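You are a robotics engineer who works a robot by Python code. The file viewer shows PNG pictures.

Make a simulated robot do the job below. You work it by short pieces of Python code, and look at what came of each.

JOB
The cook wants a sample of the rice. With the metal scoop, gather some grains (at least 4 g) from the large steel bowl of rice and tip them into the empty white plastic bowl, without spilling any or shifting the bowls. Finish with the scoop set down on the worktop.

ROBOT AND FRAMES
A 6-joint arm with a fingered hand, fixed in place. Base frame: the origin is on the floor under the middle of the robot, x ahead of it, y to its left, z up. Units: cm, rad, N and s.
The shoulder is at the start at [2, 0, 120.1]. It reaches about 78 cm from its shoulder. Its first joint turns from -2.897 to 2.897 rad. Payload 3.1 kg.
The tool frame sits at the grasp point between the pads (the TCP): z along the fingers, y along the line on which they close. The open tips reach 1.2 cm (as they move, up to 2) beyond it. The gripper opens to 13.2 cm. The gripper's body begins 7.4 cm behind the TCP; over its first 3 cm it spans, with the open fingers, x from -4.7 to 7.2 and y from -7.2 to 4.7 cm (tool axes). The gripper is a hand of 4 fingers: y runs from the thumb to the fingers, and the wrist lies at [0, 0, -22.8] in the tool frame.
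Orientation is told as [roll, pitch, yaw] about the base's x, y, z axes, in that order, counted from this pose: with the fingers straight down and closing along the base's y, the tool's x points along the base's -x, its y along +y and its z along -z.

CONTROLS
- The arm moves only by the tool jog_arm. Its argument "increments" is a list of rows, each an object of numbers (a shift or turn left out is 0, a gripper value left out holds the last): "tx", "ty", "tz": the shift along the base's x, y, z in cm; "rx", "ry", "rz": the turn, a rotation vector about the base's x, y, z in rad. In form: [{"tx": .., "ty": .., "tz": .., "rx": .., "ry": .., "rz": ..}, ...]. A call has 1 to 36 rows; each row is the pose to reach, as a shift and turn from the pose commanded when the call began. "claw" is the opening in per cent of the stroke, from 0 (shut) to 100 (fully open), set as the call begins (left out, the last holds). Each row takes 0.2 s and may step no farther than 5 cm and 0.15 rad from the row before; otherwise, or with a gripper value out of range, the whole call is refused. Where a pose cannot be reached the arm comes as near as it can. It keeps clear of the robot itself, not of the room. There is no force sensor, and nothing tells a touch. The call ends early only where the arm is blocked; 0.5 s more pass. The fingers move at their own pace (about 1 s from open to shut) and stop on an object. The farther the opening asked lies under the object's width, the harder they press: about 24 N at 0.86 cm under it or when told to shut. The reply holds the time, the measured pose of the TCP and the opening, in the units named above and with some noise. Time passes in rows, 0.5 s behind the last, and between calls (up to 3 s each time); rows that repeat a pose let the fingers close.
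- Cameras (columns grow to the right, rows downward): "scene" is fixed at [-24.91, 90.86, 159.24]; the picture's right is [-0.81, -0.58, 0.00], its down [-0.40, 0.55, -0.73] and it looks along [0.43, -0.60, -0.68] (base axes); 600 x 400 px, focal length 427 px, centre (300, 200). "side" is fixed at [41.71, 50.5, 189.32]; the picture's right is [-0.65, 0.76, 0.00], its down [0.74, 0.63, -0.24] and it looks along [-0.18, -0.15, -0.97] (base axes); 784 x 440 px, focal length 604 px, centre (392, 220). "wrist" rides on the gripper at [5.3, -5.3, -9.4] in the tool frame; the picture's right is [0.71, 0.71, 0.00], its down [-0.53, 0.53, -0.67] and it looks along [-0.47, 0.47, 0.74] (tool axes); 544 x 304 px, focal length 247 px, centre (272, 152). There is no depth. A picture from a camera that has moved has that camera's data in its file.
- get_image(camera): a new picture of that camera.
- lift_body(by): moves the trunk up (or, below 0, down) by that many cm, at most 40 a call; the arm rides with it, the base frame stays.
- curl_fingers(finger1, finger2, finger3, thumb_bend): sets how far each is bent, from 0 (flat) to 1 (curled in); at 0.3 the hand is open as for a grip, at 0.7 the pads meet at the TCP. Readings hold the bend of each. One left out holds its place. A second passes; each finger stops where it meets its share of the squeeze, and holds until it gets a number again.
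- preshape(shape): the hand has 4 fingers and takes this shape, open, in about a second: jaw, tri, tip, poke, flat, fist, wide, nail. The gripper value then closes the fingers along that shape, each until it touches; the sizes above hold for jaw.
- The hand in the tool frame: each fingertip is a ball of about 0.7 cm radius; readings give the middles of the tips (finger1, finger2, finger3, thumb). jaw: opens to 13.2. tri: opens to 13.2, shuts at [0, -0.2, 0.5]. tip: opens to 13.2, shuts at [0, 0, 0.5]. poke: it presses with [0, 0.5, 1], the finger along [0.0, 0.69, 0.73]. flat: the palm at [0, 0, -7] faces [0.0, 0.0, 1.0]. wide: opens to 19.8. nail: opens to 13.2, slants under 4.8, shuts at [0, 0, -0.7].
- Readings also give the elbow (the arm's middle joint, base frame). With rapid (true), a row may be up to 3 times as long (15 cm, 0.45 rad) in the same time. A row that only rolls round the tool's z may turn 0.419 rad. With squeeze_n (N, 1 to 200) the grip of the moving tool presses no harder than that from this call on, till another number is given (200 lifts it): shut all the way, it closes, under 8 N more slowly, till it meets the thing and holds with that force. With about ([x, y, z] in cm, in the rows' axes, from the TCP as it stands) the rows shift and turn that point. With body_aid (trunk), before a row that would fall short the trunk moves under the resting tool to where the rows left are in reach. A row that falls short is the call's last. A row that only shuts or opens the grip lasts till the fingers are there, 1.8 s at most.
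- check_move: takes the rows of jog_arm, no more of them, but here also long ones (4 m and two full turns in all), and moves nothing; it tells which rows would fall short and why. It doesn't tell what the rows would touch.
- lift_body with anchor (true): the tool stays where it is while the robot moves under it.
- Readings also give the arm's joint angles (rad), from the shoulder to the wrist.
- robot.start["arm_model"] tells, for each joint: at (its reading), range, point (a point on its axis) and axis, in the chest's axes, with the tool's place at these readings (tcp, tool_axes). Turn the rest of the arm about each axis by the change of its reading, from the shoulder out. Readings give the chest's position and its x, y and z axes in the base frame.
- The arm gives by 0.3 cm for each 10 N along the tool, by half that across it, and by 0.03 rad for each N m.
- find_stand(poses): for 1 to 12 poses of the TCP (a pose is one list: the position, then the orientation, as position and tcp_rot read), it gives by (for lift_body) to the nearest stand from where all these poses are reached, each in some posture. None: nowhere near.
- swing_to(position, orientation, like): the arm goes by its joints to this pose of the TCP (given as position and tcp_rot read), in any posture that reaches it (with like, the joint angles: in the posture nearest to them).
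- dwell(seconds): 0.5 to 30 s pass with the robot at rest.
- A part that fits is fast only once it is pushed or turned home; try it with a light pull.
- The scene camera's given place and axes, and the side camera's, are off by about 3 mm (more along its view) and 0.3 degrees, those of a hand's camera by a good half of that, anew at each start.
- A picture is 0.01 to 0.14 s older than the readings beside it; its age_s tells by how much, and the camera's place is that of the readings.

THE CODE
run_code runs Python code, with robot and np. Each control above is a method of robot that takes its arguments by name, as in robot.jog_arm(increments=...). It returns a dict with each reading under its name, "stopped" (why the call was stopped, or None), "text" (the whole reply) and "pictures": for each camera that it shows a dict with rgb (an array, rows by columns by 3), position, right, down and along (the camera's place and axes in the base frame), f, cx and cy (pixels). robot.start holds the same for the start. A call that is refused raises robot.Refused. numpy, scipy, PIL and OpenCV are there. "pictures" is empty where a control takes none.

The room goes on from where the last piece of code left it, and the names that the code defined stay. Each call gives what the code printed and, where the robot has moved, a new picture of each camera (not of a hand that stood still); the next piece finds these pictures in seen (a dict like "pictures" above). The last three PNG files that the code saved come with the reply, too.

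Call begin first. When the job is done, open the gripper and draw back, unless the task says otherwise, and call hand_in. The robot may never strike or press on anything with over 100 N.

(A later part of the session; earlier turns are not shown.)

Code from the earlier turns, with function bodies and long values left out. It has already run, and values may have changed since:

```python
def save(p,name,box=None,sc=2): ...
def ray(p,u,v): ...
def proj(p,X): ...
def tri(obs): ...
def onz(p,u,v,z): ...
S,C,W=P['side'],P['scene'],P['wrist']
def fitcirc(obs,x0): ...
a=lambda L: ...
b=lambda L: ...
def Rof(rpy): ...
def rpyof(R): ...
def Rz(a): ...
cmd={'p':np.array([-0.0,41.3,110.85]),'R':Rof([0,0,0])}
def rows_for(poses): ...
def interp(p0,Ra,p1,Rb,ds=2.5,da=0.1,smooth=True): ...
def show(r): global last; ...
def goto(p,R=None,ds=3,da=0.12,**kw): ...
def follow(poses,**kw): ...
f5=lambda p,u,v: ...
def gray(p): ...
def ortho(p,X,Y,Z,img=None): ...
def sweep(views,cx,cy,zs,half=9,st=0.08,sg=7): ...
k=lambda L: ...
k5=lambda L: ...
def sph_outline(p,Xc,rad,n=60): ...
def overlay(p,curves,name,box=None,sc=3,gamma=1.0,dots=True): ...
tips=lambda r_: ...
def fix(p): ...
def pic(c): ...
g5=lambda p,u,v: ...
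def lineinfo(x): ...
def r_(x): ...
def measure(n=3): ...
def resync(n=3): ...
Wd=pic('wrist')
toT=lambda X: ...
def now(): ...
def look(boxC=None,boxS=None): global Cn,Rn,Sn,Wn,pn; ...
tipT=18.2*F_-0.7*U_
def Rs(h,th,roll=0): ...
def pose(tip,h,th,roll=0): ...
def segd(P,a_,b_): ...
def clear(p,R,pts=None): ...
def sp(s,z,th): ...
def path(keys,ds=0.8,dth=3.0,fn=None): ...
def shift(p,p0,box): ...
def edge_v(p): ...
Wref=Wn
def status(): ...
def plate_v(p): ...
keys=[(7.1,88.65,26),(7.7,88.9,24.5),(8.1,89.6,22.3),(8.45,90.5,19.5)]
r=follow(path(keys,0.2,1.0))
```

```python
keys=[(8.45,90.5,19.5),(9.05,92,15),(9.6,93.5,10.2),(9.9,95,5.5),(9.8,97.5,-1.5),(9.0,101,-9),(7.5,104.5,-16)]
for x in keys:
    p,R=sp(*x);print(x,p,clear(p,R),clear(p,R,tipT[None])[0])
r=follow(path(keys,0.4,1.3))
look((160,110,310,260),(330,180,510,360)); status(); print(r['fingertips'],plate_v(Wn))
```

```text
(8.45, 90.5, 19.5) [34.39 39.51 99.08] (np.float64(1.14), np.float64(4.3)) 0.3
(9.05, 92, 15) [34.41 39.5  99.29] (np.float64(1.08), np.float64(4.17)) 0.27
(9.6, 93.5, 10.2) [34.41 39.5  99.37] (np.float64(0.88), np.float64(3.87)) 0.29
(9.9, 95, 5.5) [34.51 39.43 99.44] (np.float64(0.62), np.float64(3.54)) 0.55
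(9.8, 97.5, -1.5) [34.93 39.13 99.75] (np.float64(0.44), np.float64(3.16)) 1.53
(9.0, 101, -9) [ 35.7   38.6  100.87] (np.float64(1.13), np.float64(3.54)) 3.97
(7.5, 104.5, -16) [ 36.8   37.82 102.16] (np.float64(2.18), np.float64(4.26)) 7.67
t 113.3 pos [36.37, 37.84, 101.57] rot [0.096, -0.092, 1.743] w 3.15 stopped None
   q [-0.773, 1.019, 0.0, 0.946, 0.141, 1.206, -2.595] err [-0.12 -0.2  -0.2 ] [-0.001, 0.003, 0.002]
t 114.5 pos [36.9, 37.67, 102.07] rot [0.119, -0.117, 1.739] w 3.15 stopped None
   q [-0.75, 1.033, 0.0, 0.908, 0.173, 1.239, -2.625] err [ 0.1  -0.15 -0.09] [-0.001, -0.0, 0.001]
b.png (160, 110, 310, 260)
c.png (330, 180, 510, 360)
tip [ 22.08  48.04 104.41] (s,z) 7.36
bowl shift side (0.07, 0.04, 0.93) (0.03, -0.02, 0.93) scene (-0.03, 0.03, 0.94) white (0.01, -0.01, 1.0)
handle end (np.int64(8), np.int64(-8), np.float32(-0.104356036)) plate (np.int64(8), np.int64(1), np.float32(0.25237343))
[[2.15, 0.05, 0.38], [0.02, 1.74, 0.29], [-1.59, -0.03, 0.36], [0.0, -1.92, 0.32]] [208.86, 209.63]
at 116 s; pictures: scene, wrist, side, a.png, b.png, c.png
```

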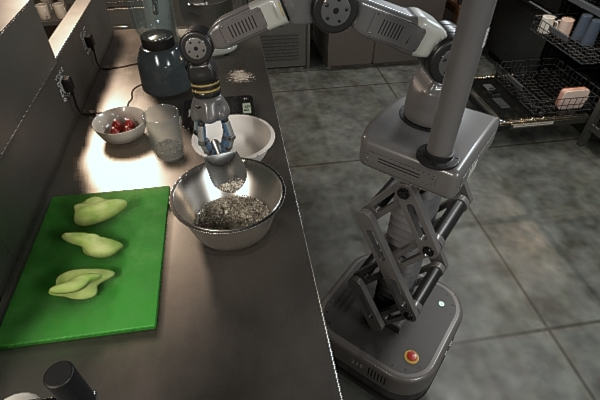

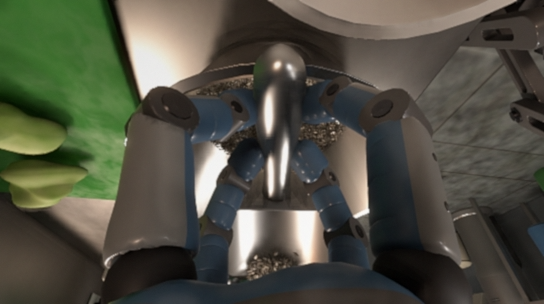

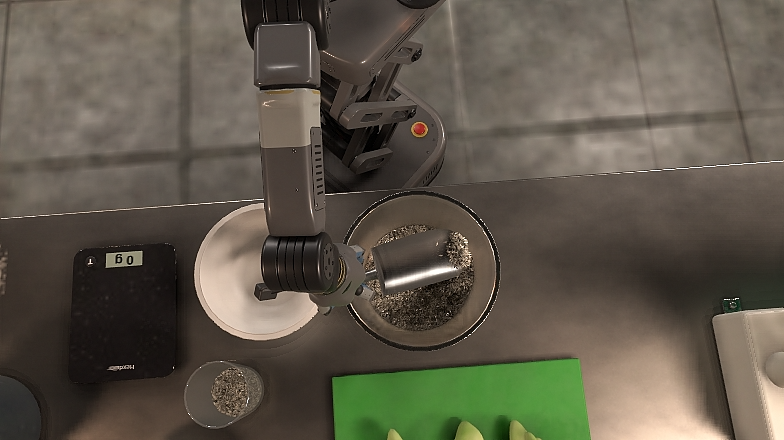

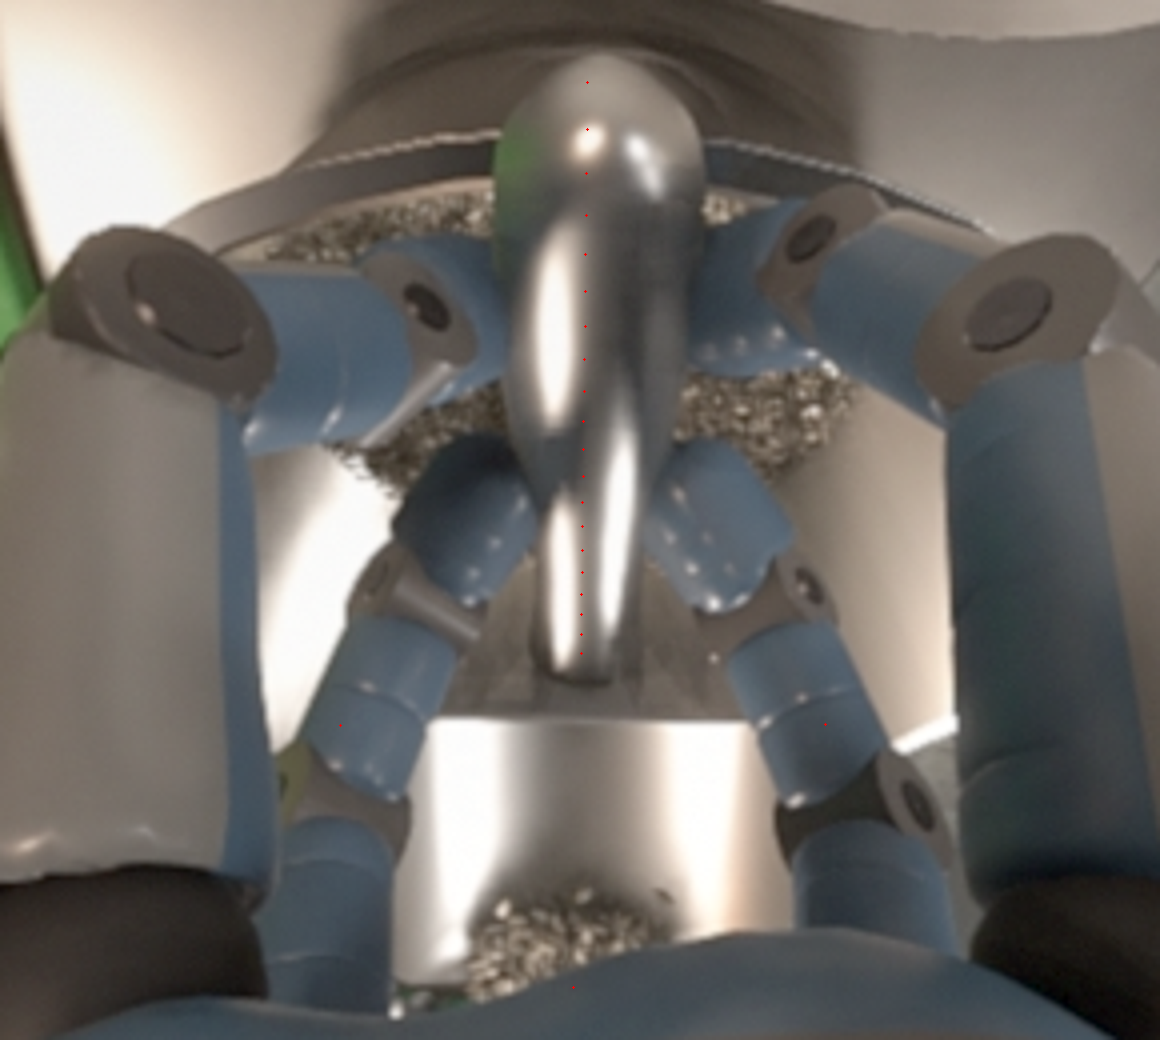

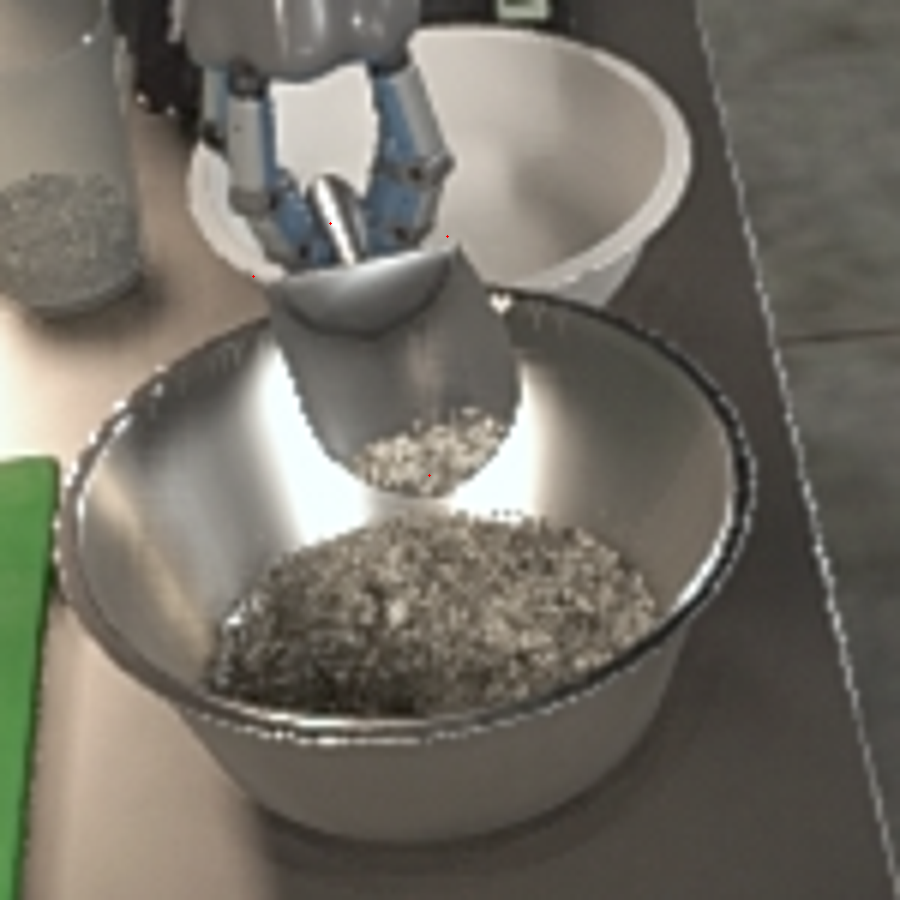

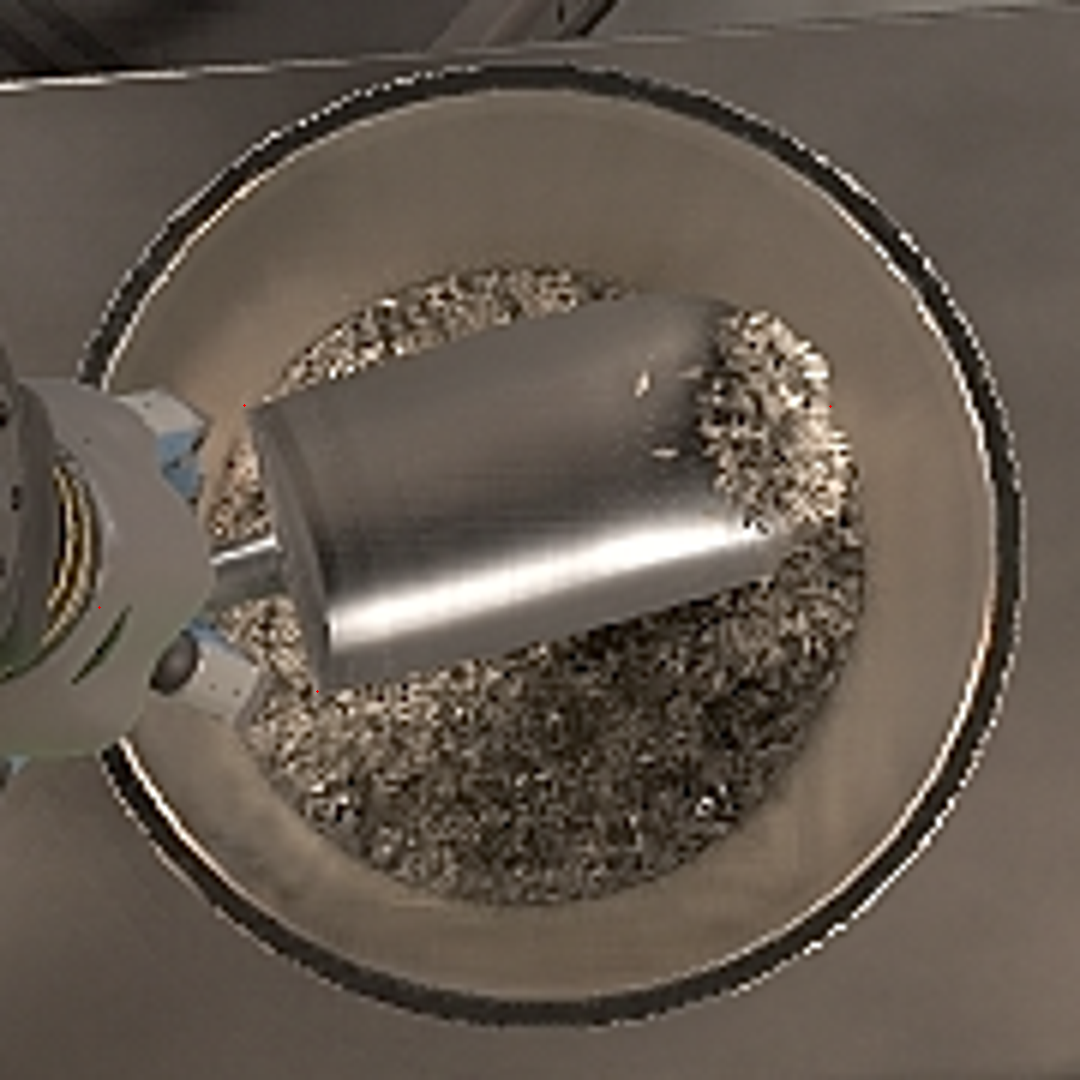

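```python
P1=cmd['p'].copy()
tg=[(np.array([37.0,37.5,103.0]),Rs(145,-22)),(np.array([36.5,37.5,104.0]),Rs(142,-34))]
for p,R in tg: print(clear(p,R),p+R@tipT,np.linalg.norm(p+R@[0,0,-22.8]-[2,0,120.1]))
print(robot.check_move(increments=rows_for(tg))['text'])
r=goto(*tg[0],ds=0.6,da=0.03); r=goto(*tg[1],ds=0.6,da=0.03)
look((160,100,310,250),(330,180,510,360)); print(r['fingertips'],plate_v(Wn))
```

```text
(np.float64(2.8), np.float64(4.67)) [ 22.49  47.66 107.22] 52.728364108554416
(np.float64(2.8), np.float64(4.9)) [ 23.53  47.63 111.81] 53.02388959857809
every row is in reach
fingertips at the last pose, as now bent (base frame): [[36.4, 35.5, 102.9], [34.7, 37.1, 104.2], [36.2, 39.0, 104.1], [38.1, 37.8, 103.0]]
t 117.2 pos [36.88, 37.32, 102.9] rot [0.194, -0.186, 1.727] w 3.15 stopped None
   q [-0.705, 1.052, 0.0, 0.853, 0.269, 1.314, -2.691] err [-0.12 -0.18 -0.1 ] [-0.005, -0.002, 0.0]
t 120.7 pos [36.5, 37.35, 103.95] rot [0.355, -0.331, 1.631] w 3.15 stopped None
   q [-0.623, 1.087, 0.0, 0.815, 0.466, 1.403, -2.756] err [ 0.   -0.15 -0.05] [-0.003, 0.001, -0.001]
b.png (160, 100, 310, 250)
c.png (330, 180, 510, 360)
[[2.15, 0.05, 0.38], [0.02, 1.74, 0.29], [-1.59, -0.03, 0.36], [0.0, -1.92, 0.32]] [210.8, 209.75]
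at 122 s; pictures: scene, wrist, side, a.png, b.png, c.png
```

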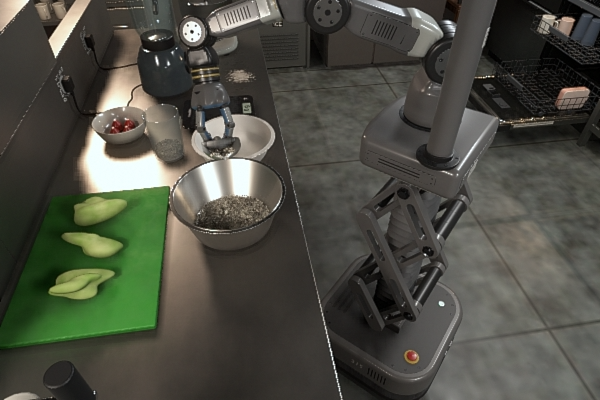

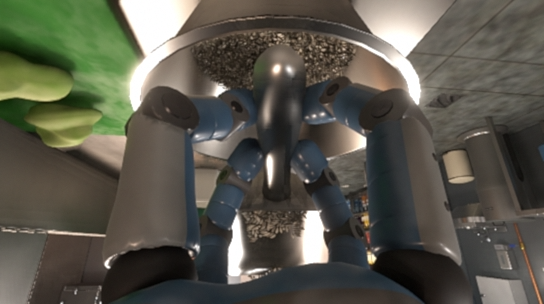

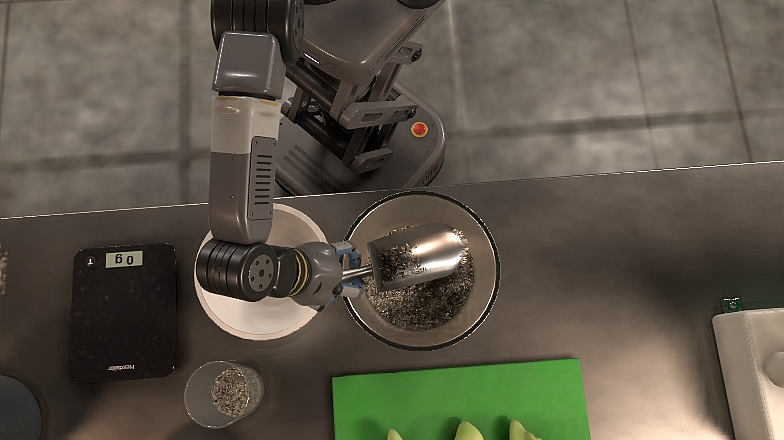

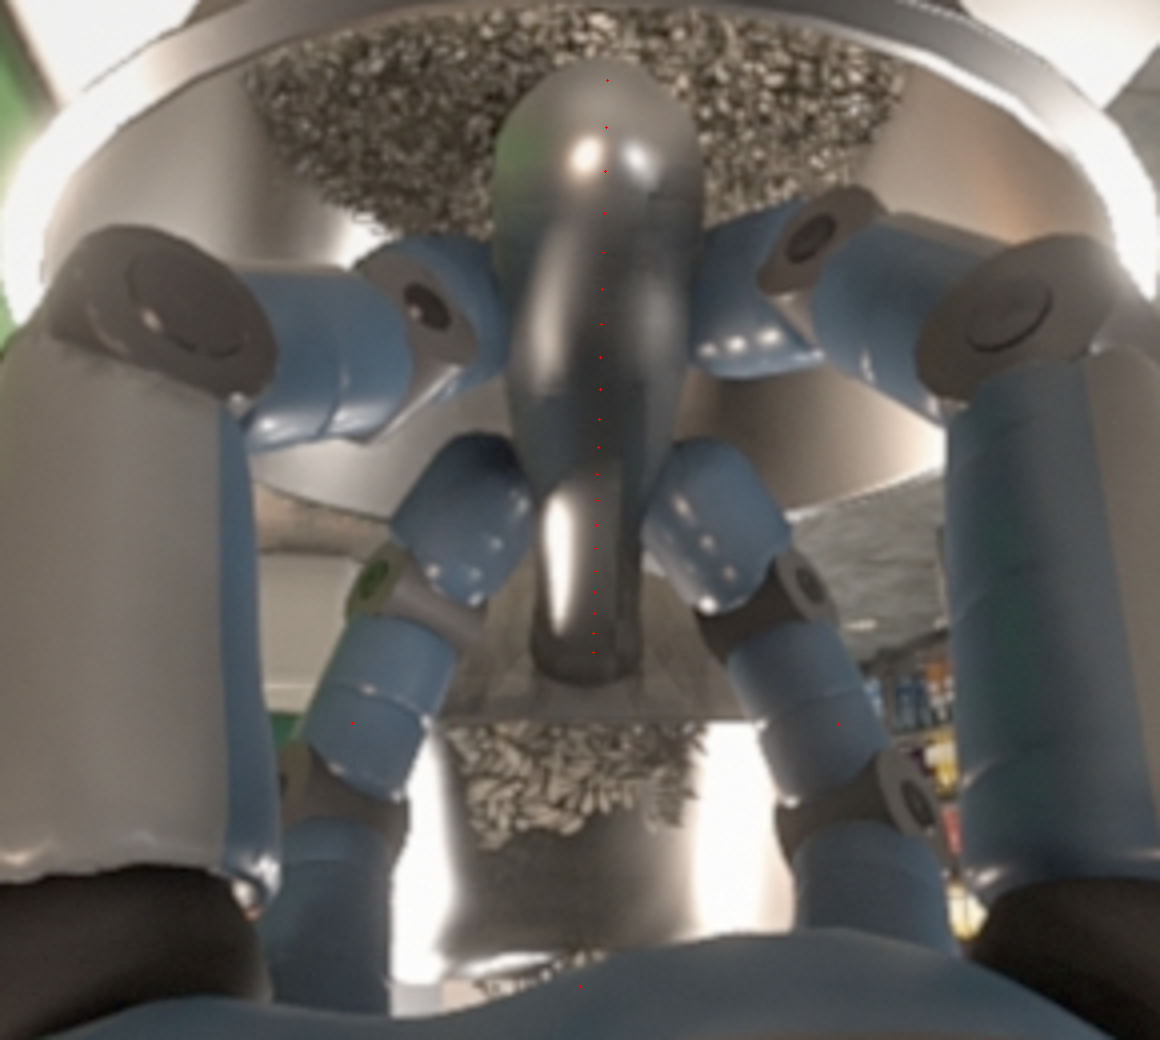

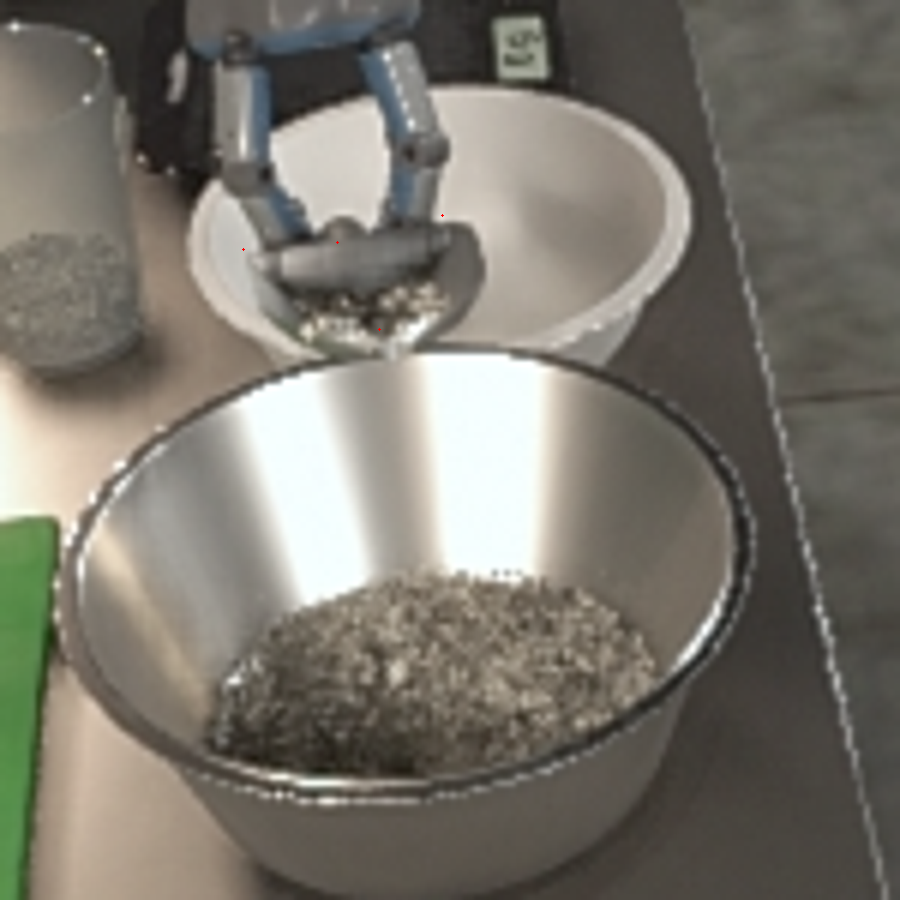

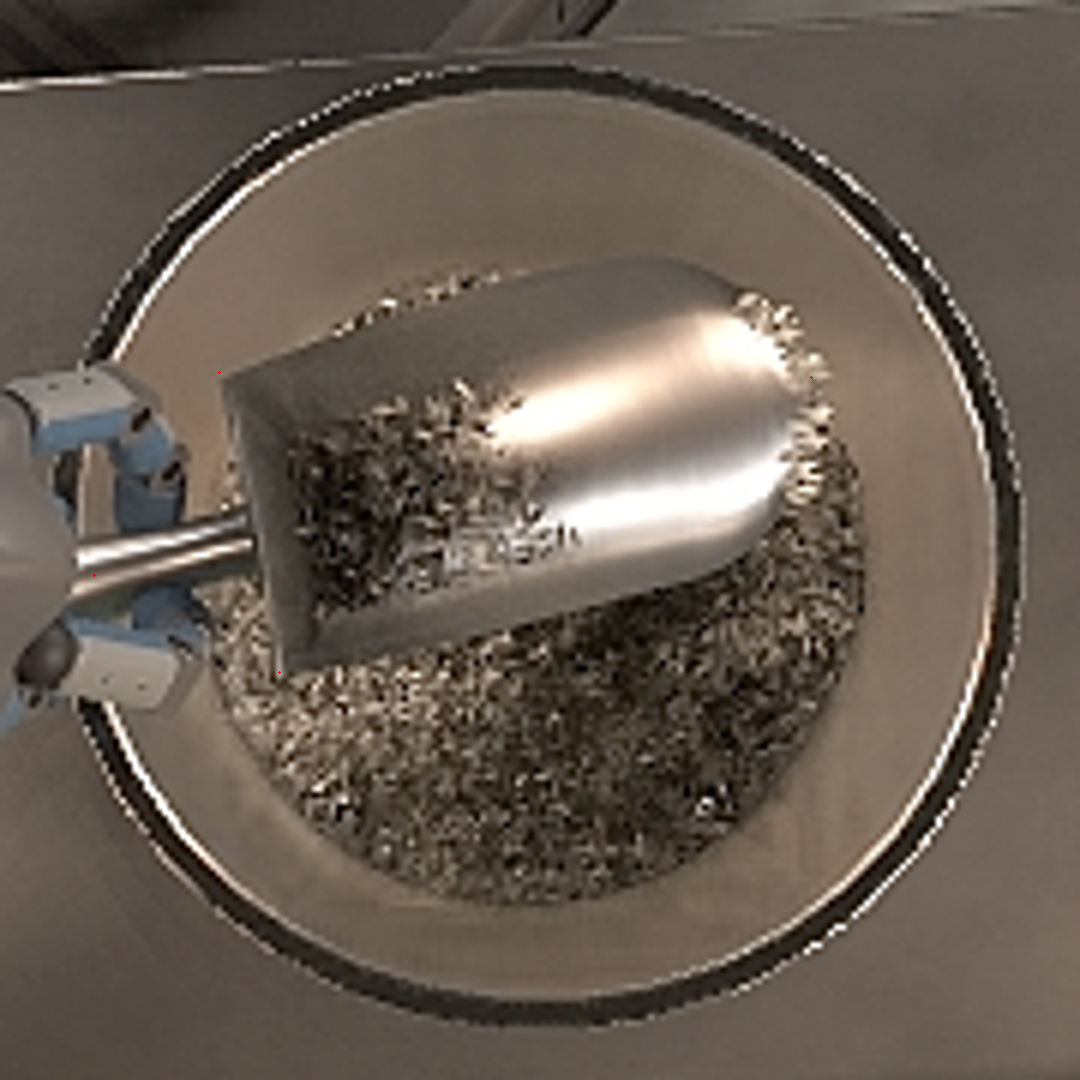

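```python
WC=np.array([43.8,25.25])
print('jar top',tri([(S,222,395),(C,162,112)]))
H2=110
hv2=np.array([np.cos(np.radians(H2)),np.sin(np.radians(H2))])
def wp(s,z,th): return pose([*(WC+hv2*s),z],H2,th)
def tpath(keys,ds=0.8,dth=2.5):
    # keys: (x,y,z,heading,pitch) of the tip; smooth start and stop
    K=np.array(keys,float)
    w=[max(np.linalg.norm(b_[:3]-a_[:3])/ds,abs(b_[3]-a_[3])/dth,abs(b_[4]-a_[4])/dth) for a_,b_ in zip(K[:-1],K[1:])]
    T=np.r_[0,np.cumsum(w)];n=int(np.ceil(T[-1]))+4
    v=np.minimum(1,np.minimum(np.arange(1,n+1),np.arange(n,0,-1))/5.);t=np.cumsum(v)/v.sum()*T[-1]
    out=[]
    for x in t:
        k_=[np.interp(x,T,K[:,j]) for j in range(5)];out.append(pose(k_[:3],k_[3],k_[4]))
    return out
t0=cmd['p']+cmd['R']@tipT
carry=[(*t0,142,-34),(28.5,43.5,110,135,-28),(36,34.3,109.5,122,-26),(*(WC+hv2*1.0),108,110,-24)]
pc=tpath(carry,1.0,2.5);print(len(pc))
for p,R in pc[::4]+pc[-1:]: print(p,clear(p,R),round(np.linalg.norm(p+R@[0,0,-22.8]-[2,0,120.1]),1))
dump=[(1,108,-24),(1,102,-10),(1,98.5,3),(1,95.2,16),(0.3,92.8,30),(-0.5,91.5,43),(-1,91.5,55)]
for x in dump:
    p,R=wp(*x);print(x,p,clear(p,R),round(np.linalg.norm(p+R@[0,0,-22.8]-[2,0,120.1]),1))
print(robot.check_move(increments=rows_for(pc[::3]+[wp(*x) for x in dump]))['text'])
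```

```text
jar top (array([ 59.75,  34.39, 101.39]), [[-1.1, -5.0], [-2.7, 0.6]])
34
[ 36.63  37.32 104.  ] (np.float64(2.92), np.float64(4.9)) 53.0
[ 38.39  34.76 103.97] (np.float64(4.33), np.float64(5.52)) 52.3
[ 40.74  31.12 103.95] (np.float64(5.26), np.float64(7.47)) 51.5
[ 42.33  27.12 103.99] (np.float64(6.39), np.float64(7.93)) 50.4
[ 43.84  23.2  104.02] (np.float64(8.15), np.float64(6.95)) 49.7
[ 45.3   19.35 104.04] (np.float64(9.81), np.float64(5.44)) 49.3
[ 46.86  15.76 103.72] (np.float64(11.31), np.float64(5.82)) 49.4
[ 48.37  12.26 103.4 ] (np.float64(13.65), np.float64(6.76)) 49.7
[ 49.39   9.86 103.18] (np.float64(15.62), np.float64(6.55)) 50.1
[ 49.46   9.69 103.16] (np.float64(15.77), np.float64(6.53)) 50.2
(1, 108, -24) [ 49.46   9.69 103.16] (np.float64(15.77), np.float64(6.53)) 50.2
(1, 102, -10) [ 49.69   9.08 101.56] (np.float64(14.03), np.float64(3.76)) 49.0
(1, 98.5, 3) [ 49.56   9.42 102.16] (np.float64(13.46), np.float64(2.98)) 48.3
(1, 95.2, 16) [ 49.12  10.63 102.78] (np.float64(12.37), np.float64(2.15)) 48.1
(0.3, 92.8, 30) [ 48.57  12.16 104.16] (np.float64(12.03), np.float64(2.25)) 48.8
(-0.5, 91.5, 43) [ 47.84  14.15 105.77] (np.float64(11.92), np.float64(2.98)) 50.2
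(-1, 91.5, 55) [ 46.91  16.7  107.81] (np.float64(11.46), np.float64(4.53)) 52.1
every row is in reach
fingertips at the last pose, as now bent (base frame): [[45.8, 15.0, 108.8], [45.6, 16.4, 106.5], [47.8, 17.1, 106.6], [48.4, 16.2, 108.8]]
at 122 s; pictures: scene, wrist, side
```

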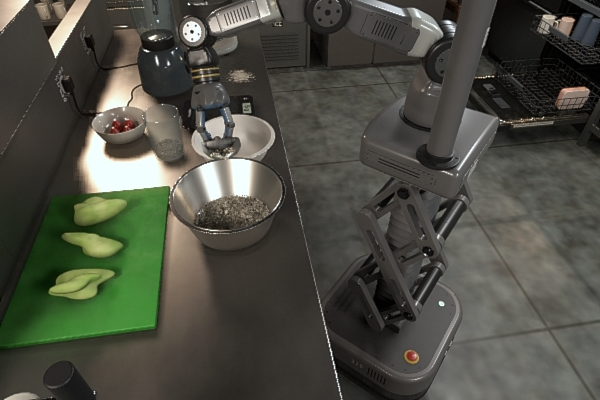

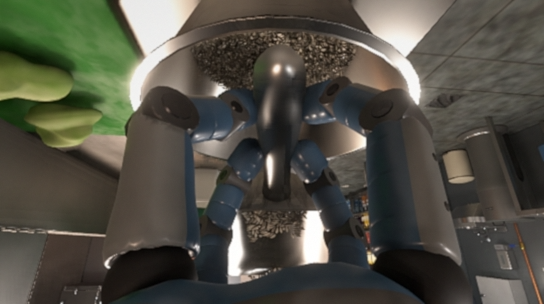

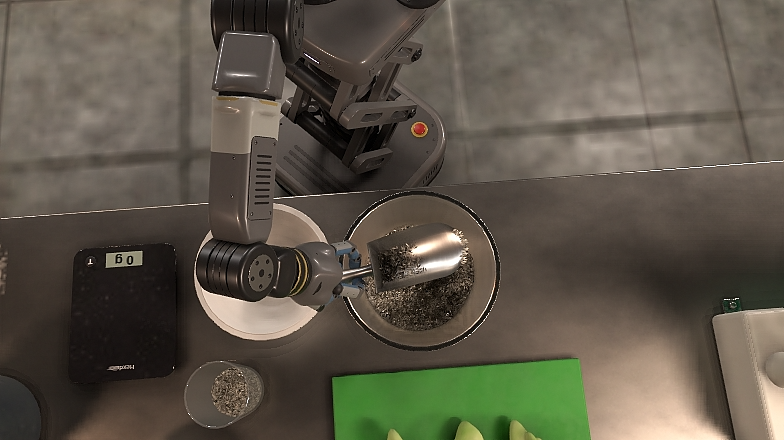

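```python
r=follow(pc)
def wkeys(L): return [(*(WC+hv2*s_),z,H2,th) for s_,z,th in L]
r=follow(tpath(wkeys(dump[:2]),0.7,1.8))
look((170,80,300,200),(180,160,360,350)); print(r['fingertips'],plate_v(Wn))
```

```text
t 129.0 pos [49.39, 9.56, 103.1] rot [0.221, -0.211, 1.114] w 3.19 stopped None
   q [-0.061, 0.929, 0.0, 1.101, 0.311, 1.22, -2.768] err [-0.07 -0.13 -0.06] [-0.004, 0.002, 0.004]
t 132.1 pos [49.51, 8.87, 101.5] rot [0.043, -0.041, 1.128] w 3.19 stopped None
   q [-0.155, 0.883, 0.0, 1.211, 0.068, 1.059, -2.578] err [-0.18 -0.21 -0.06] [-0.004, 0.0, -0.006]
b.png (170, 80, 300, 200)
c.png (180, 160, 360, 350)
[[2.15, 0.05, 0.38], [0.02, 1.74, 0.29], [-1.59, -0.03, 0.36], [0.0, -1.92, 0.32]] [207.24, 207.51]
at 133 s; pictures: scene, wrist, side, a.png, b.png, c.png
```

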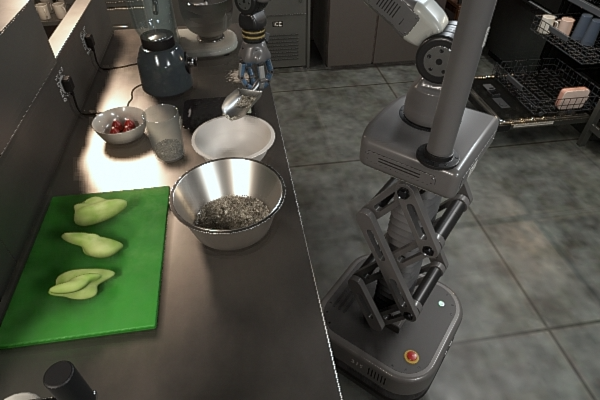

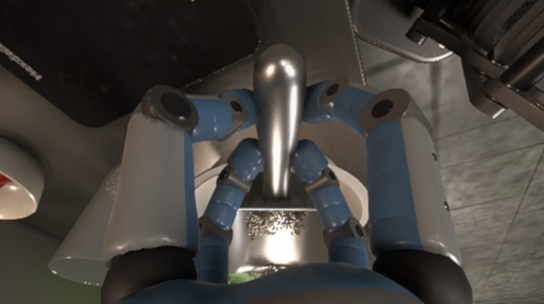

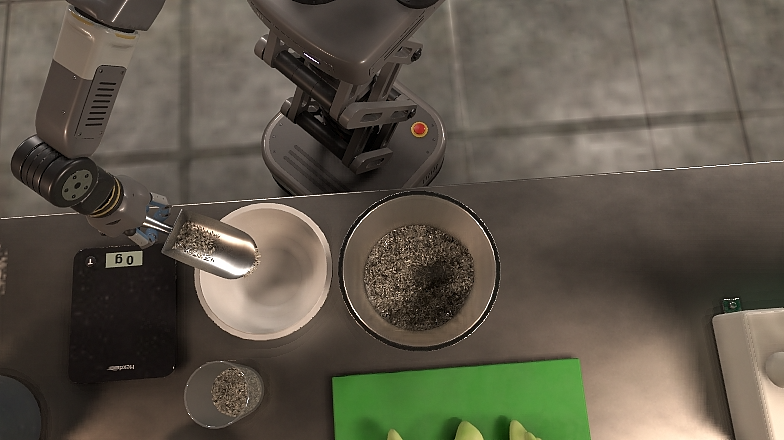

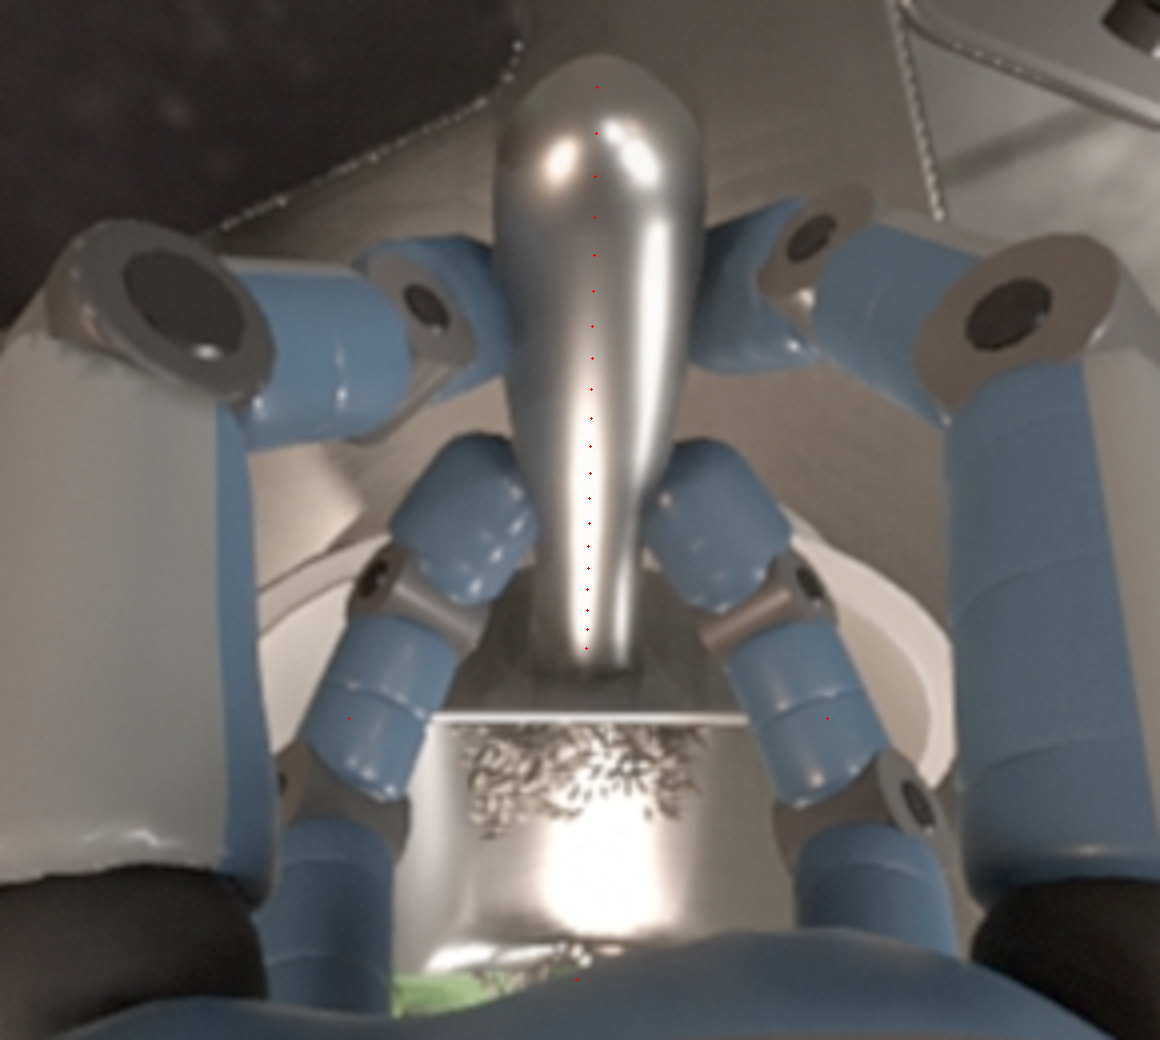

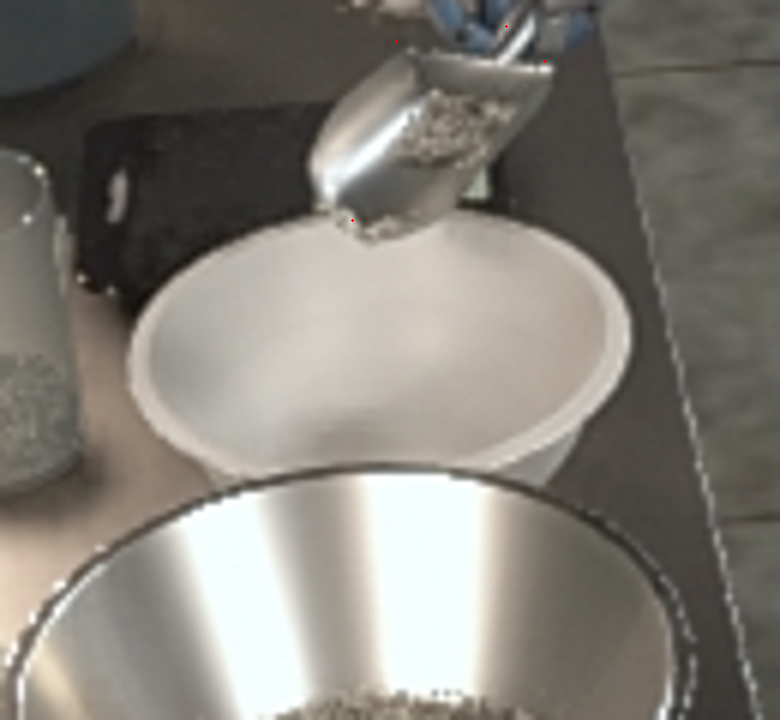

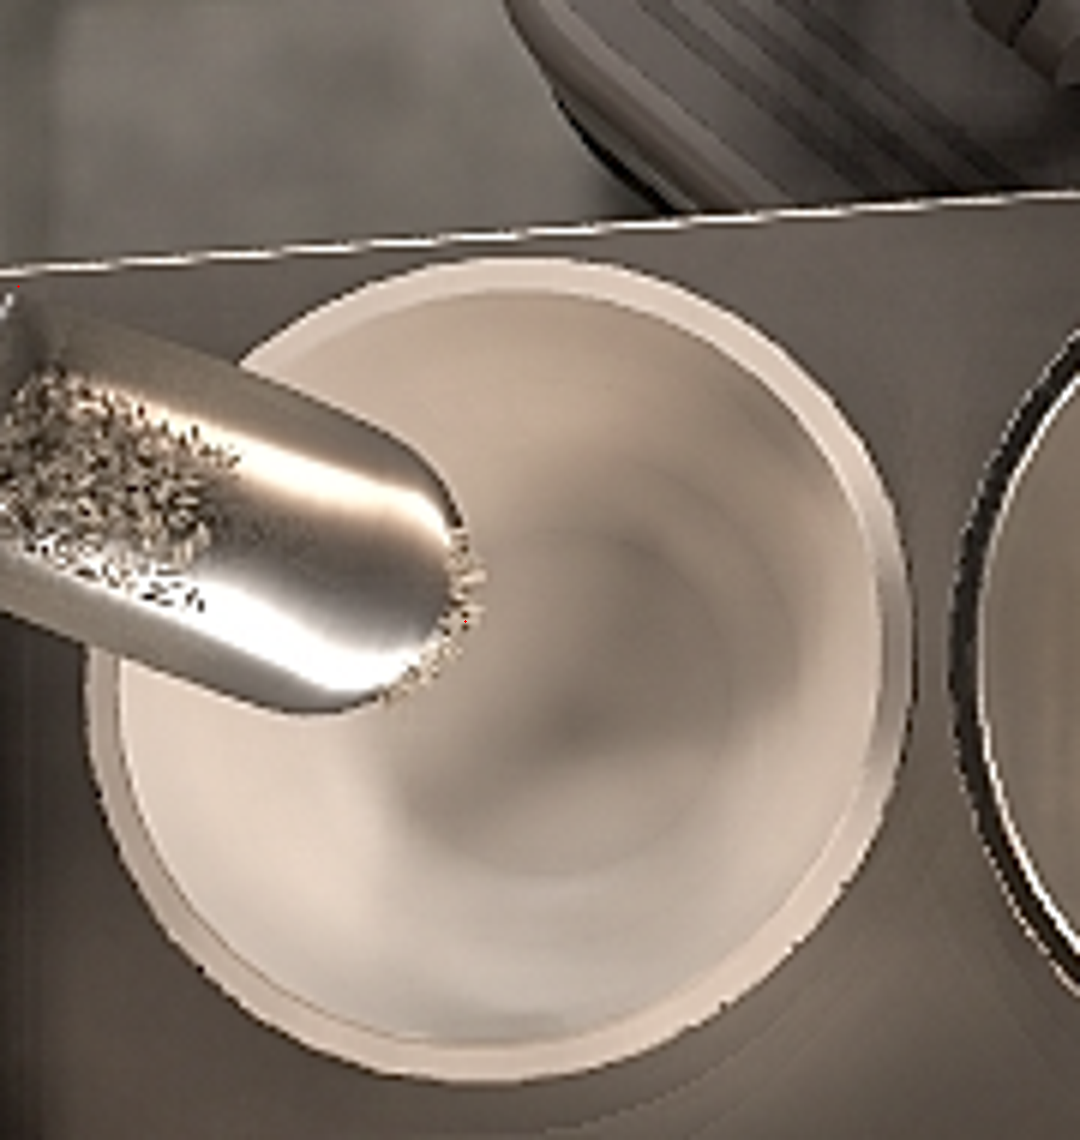

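```python
r=follow(tpath(wkeys(dump[1:5]),0.6,1.8))
r=follow(tpath(wkeys(dump[4:]),0.4,1.2))
look((170,80,300,200),(180,160,360,350)); print(r['fingertips'],plate_v(Wn))
```

```text
t 139.0 pos [48.44, 11.96, 104.0] rot [-0.48, 0.429, 1.024] w 3.12 stopped None
   q [-0.531, 0.908, 0.0, 1.232, -0.668, 1.216, -1.861] err [-0.13 -0.2  -0.16] [0.004, -0.002, -0.003]
t 144.5 pos [46.81, 16.56, 107.66] rot [-0.913, 0.668, 0.795] w 3.12 stopped None
   q [-0.749, 1.129, 0.0, 0.942, -0.942, 1.639, -1.724] err [-0.1  -0.14 -0.15] [0.002, -0.001, -0.001]
b.png (170, 80, 300, 200)
c.png (180, 160, 360, 350)
[[2.15, 0.05, 0.38], [0.02, 1.74, 0.29], [-1.59, -0.03, 0.36], [0.0, -1.92, 0.32]] [206.24, 210.24]
at 146 s; pictures: scene, wrist, side, a.png, b.png, c.png
```

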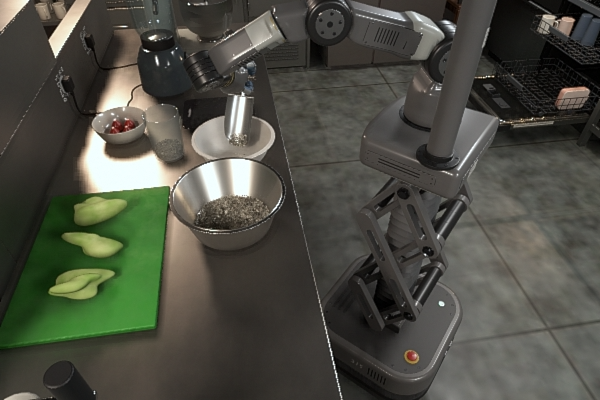

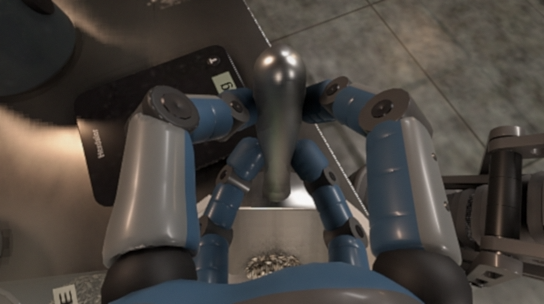

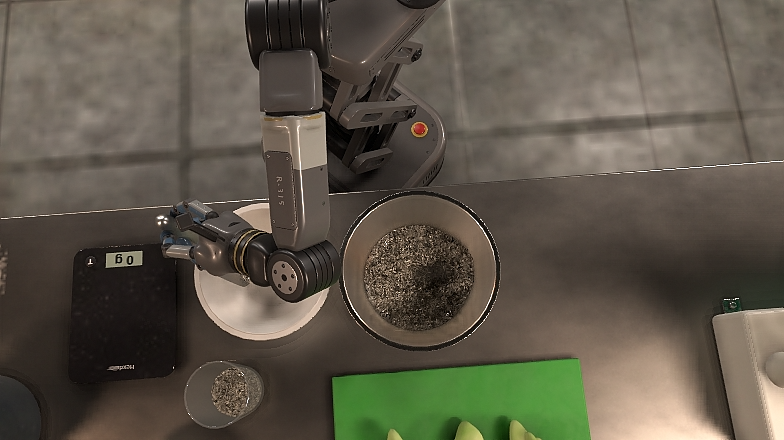

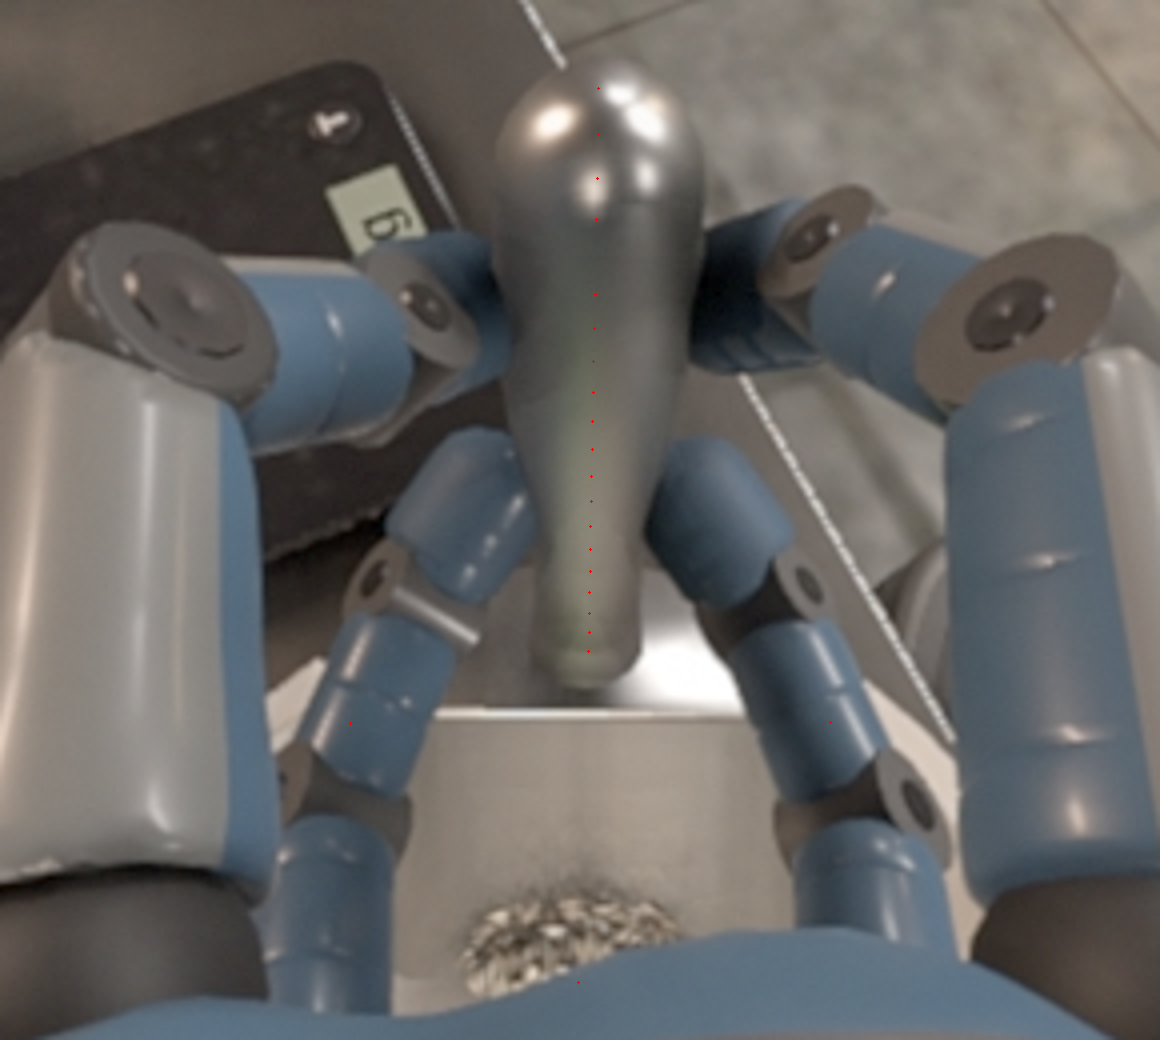

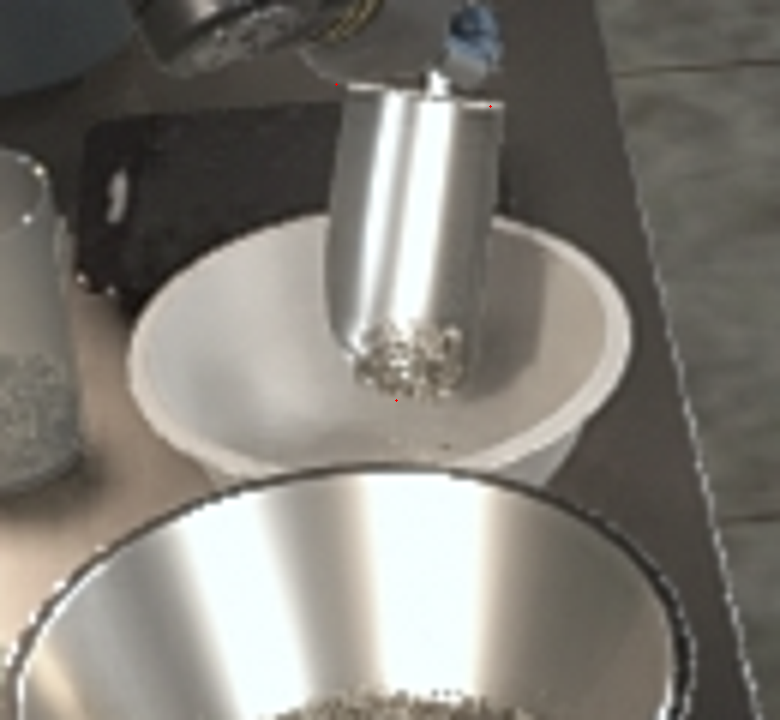

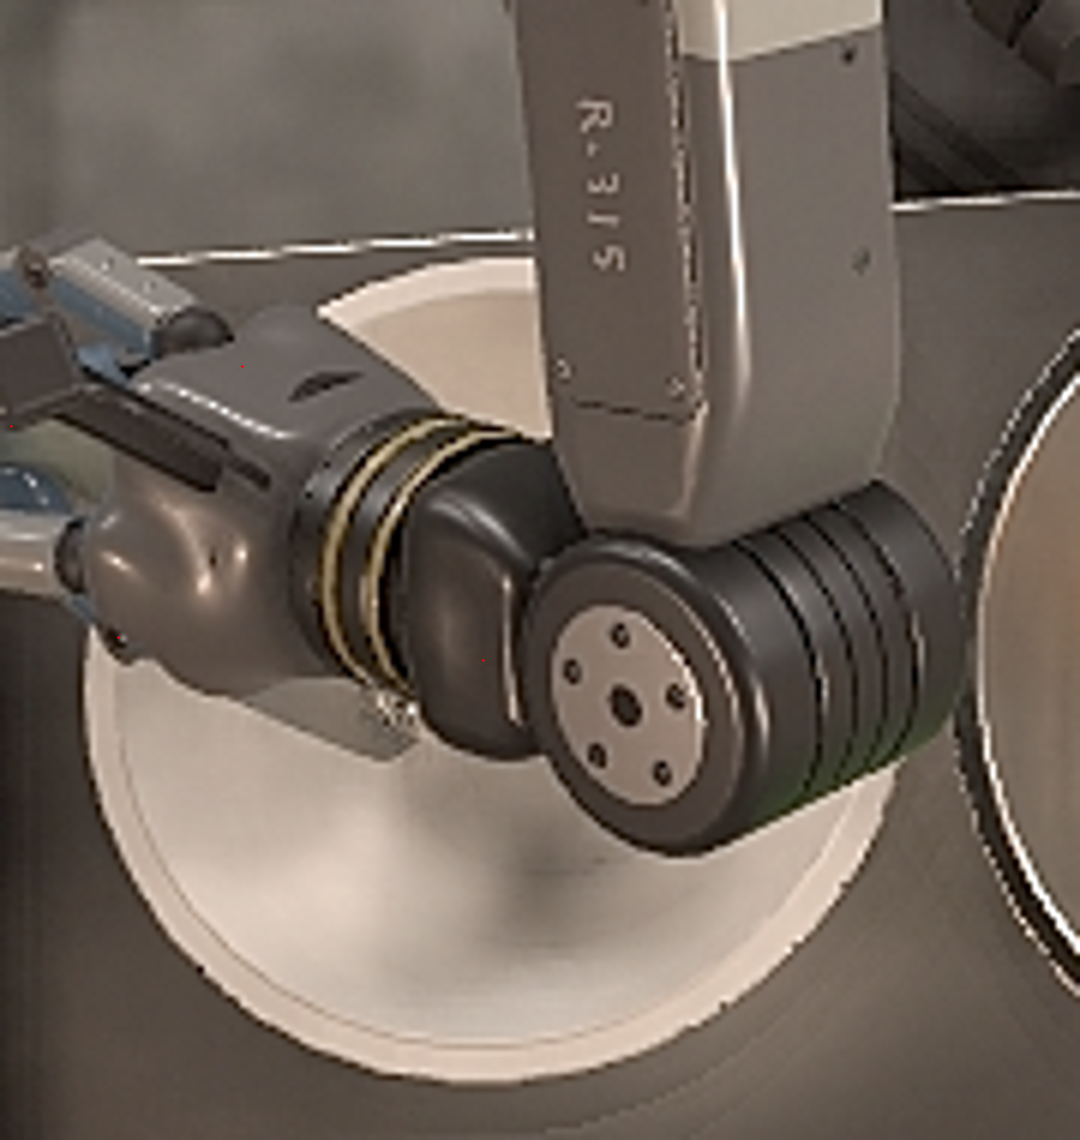

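```python
def wk(s_,z,h,th): return (*(WC+np.array([np.cos(np.radians(h)),np.sin(np.radians(h))])*s_),z,h,th)
more=[wk(-1,91.5,110,55),wk(-0.5,91.8,123,64),wk(0,92,132,76),wk(0,92.2,135,88)]
pm=tpath(more,0.4,1.6)
for p,R in pm[::4]+pm[-1:]:
    w=p+R@[0,0,-22.8];print(p,clear(p,R),w,round(np.linalg.norm(w-[2,0,120.1]),1))
print(len(pm),robot.check_move(increments=rows_for(pm))['text'])
r=follow(tpath(more[:3],0.4,1.4))
look((170,80,300,200),(180,160,360,350)); print(r['fingertips'],plate_v(Wn))
```

```text
[ 46.93  16.79 107.85] (np.float64(11.45), np.float64(4.58)) [ 39.97  35.6  118.69] 52.1
[ 47.11  17.97 108.35] (np.float64(11.31), np.float64(5.21)) [ 38.52  36.7  118.13] 51.8
[ 47.11  19.67 108.98] (np.float64(11.11), np.float64(5.82)) [ 36.22  37.94 117.2 ] 51.2
[ 46.47  21.54 109.58] (np.float64(10.77), np.float64(5.76)) [ 33.57  39.31 115.73] 50.6
[ 45.34  23.43 110.04] (np.float64(10.3), np.float64(5.47)) [ 30.71  40.51 113.79] 50.1
[ 44.04  24.99 110.28] (np.float64(9.66), np.float64(5.17)) [ 28.5   41.62 111.6 ] 50.1
[ 42.74  26.33 110.32] (np.float64(8.96), np.float64(4.88)) [ 26.77  42.56 109.31] 50.4
[ 42.32  26.73 110.29] (np.float64(8.56), np.float64(4.79)) [ 26.24  42.81 108.54] 50.5
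28 every row is in reach
fingertips at the last pose, as now bent (base frame): [[41.4, 25.3, 111.7], [41.7, 25.5, 109.0], [43.4, 27.0, 109.1], [43.3, 27.4, 111.6]]
t 150.4 pos [44.89, 23.76, 110.13] rot [-1.383, 0.78, 0.867] w 3.12 stopped None
   q [-0.972, 1.138, 0.0, 1.154, -1.312, 1.656, -1.607] err [-0.06 -0.22 -0.  ] [-0.002, 0.003, 0.002]
b.png (170, 80, 300, 200)
c.png (180, 160, 360, 350)
[[2.15, 0.05, 0.38], [0.02, 1.74, 0.29], [-1.59, -0.03, 0.36], [0.0, -1.92, 0.32]] [208.34, 209.68]
at 151 s; pictures: scene, wrist, side, a.png, b.png, c.png
```

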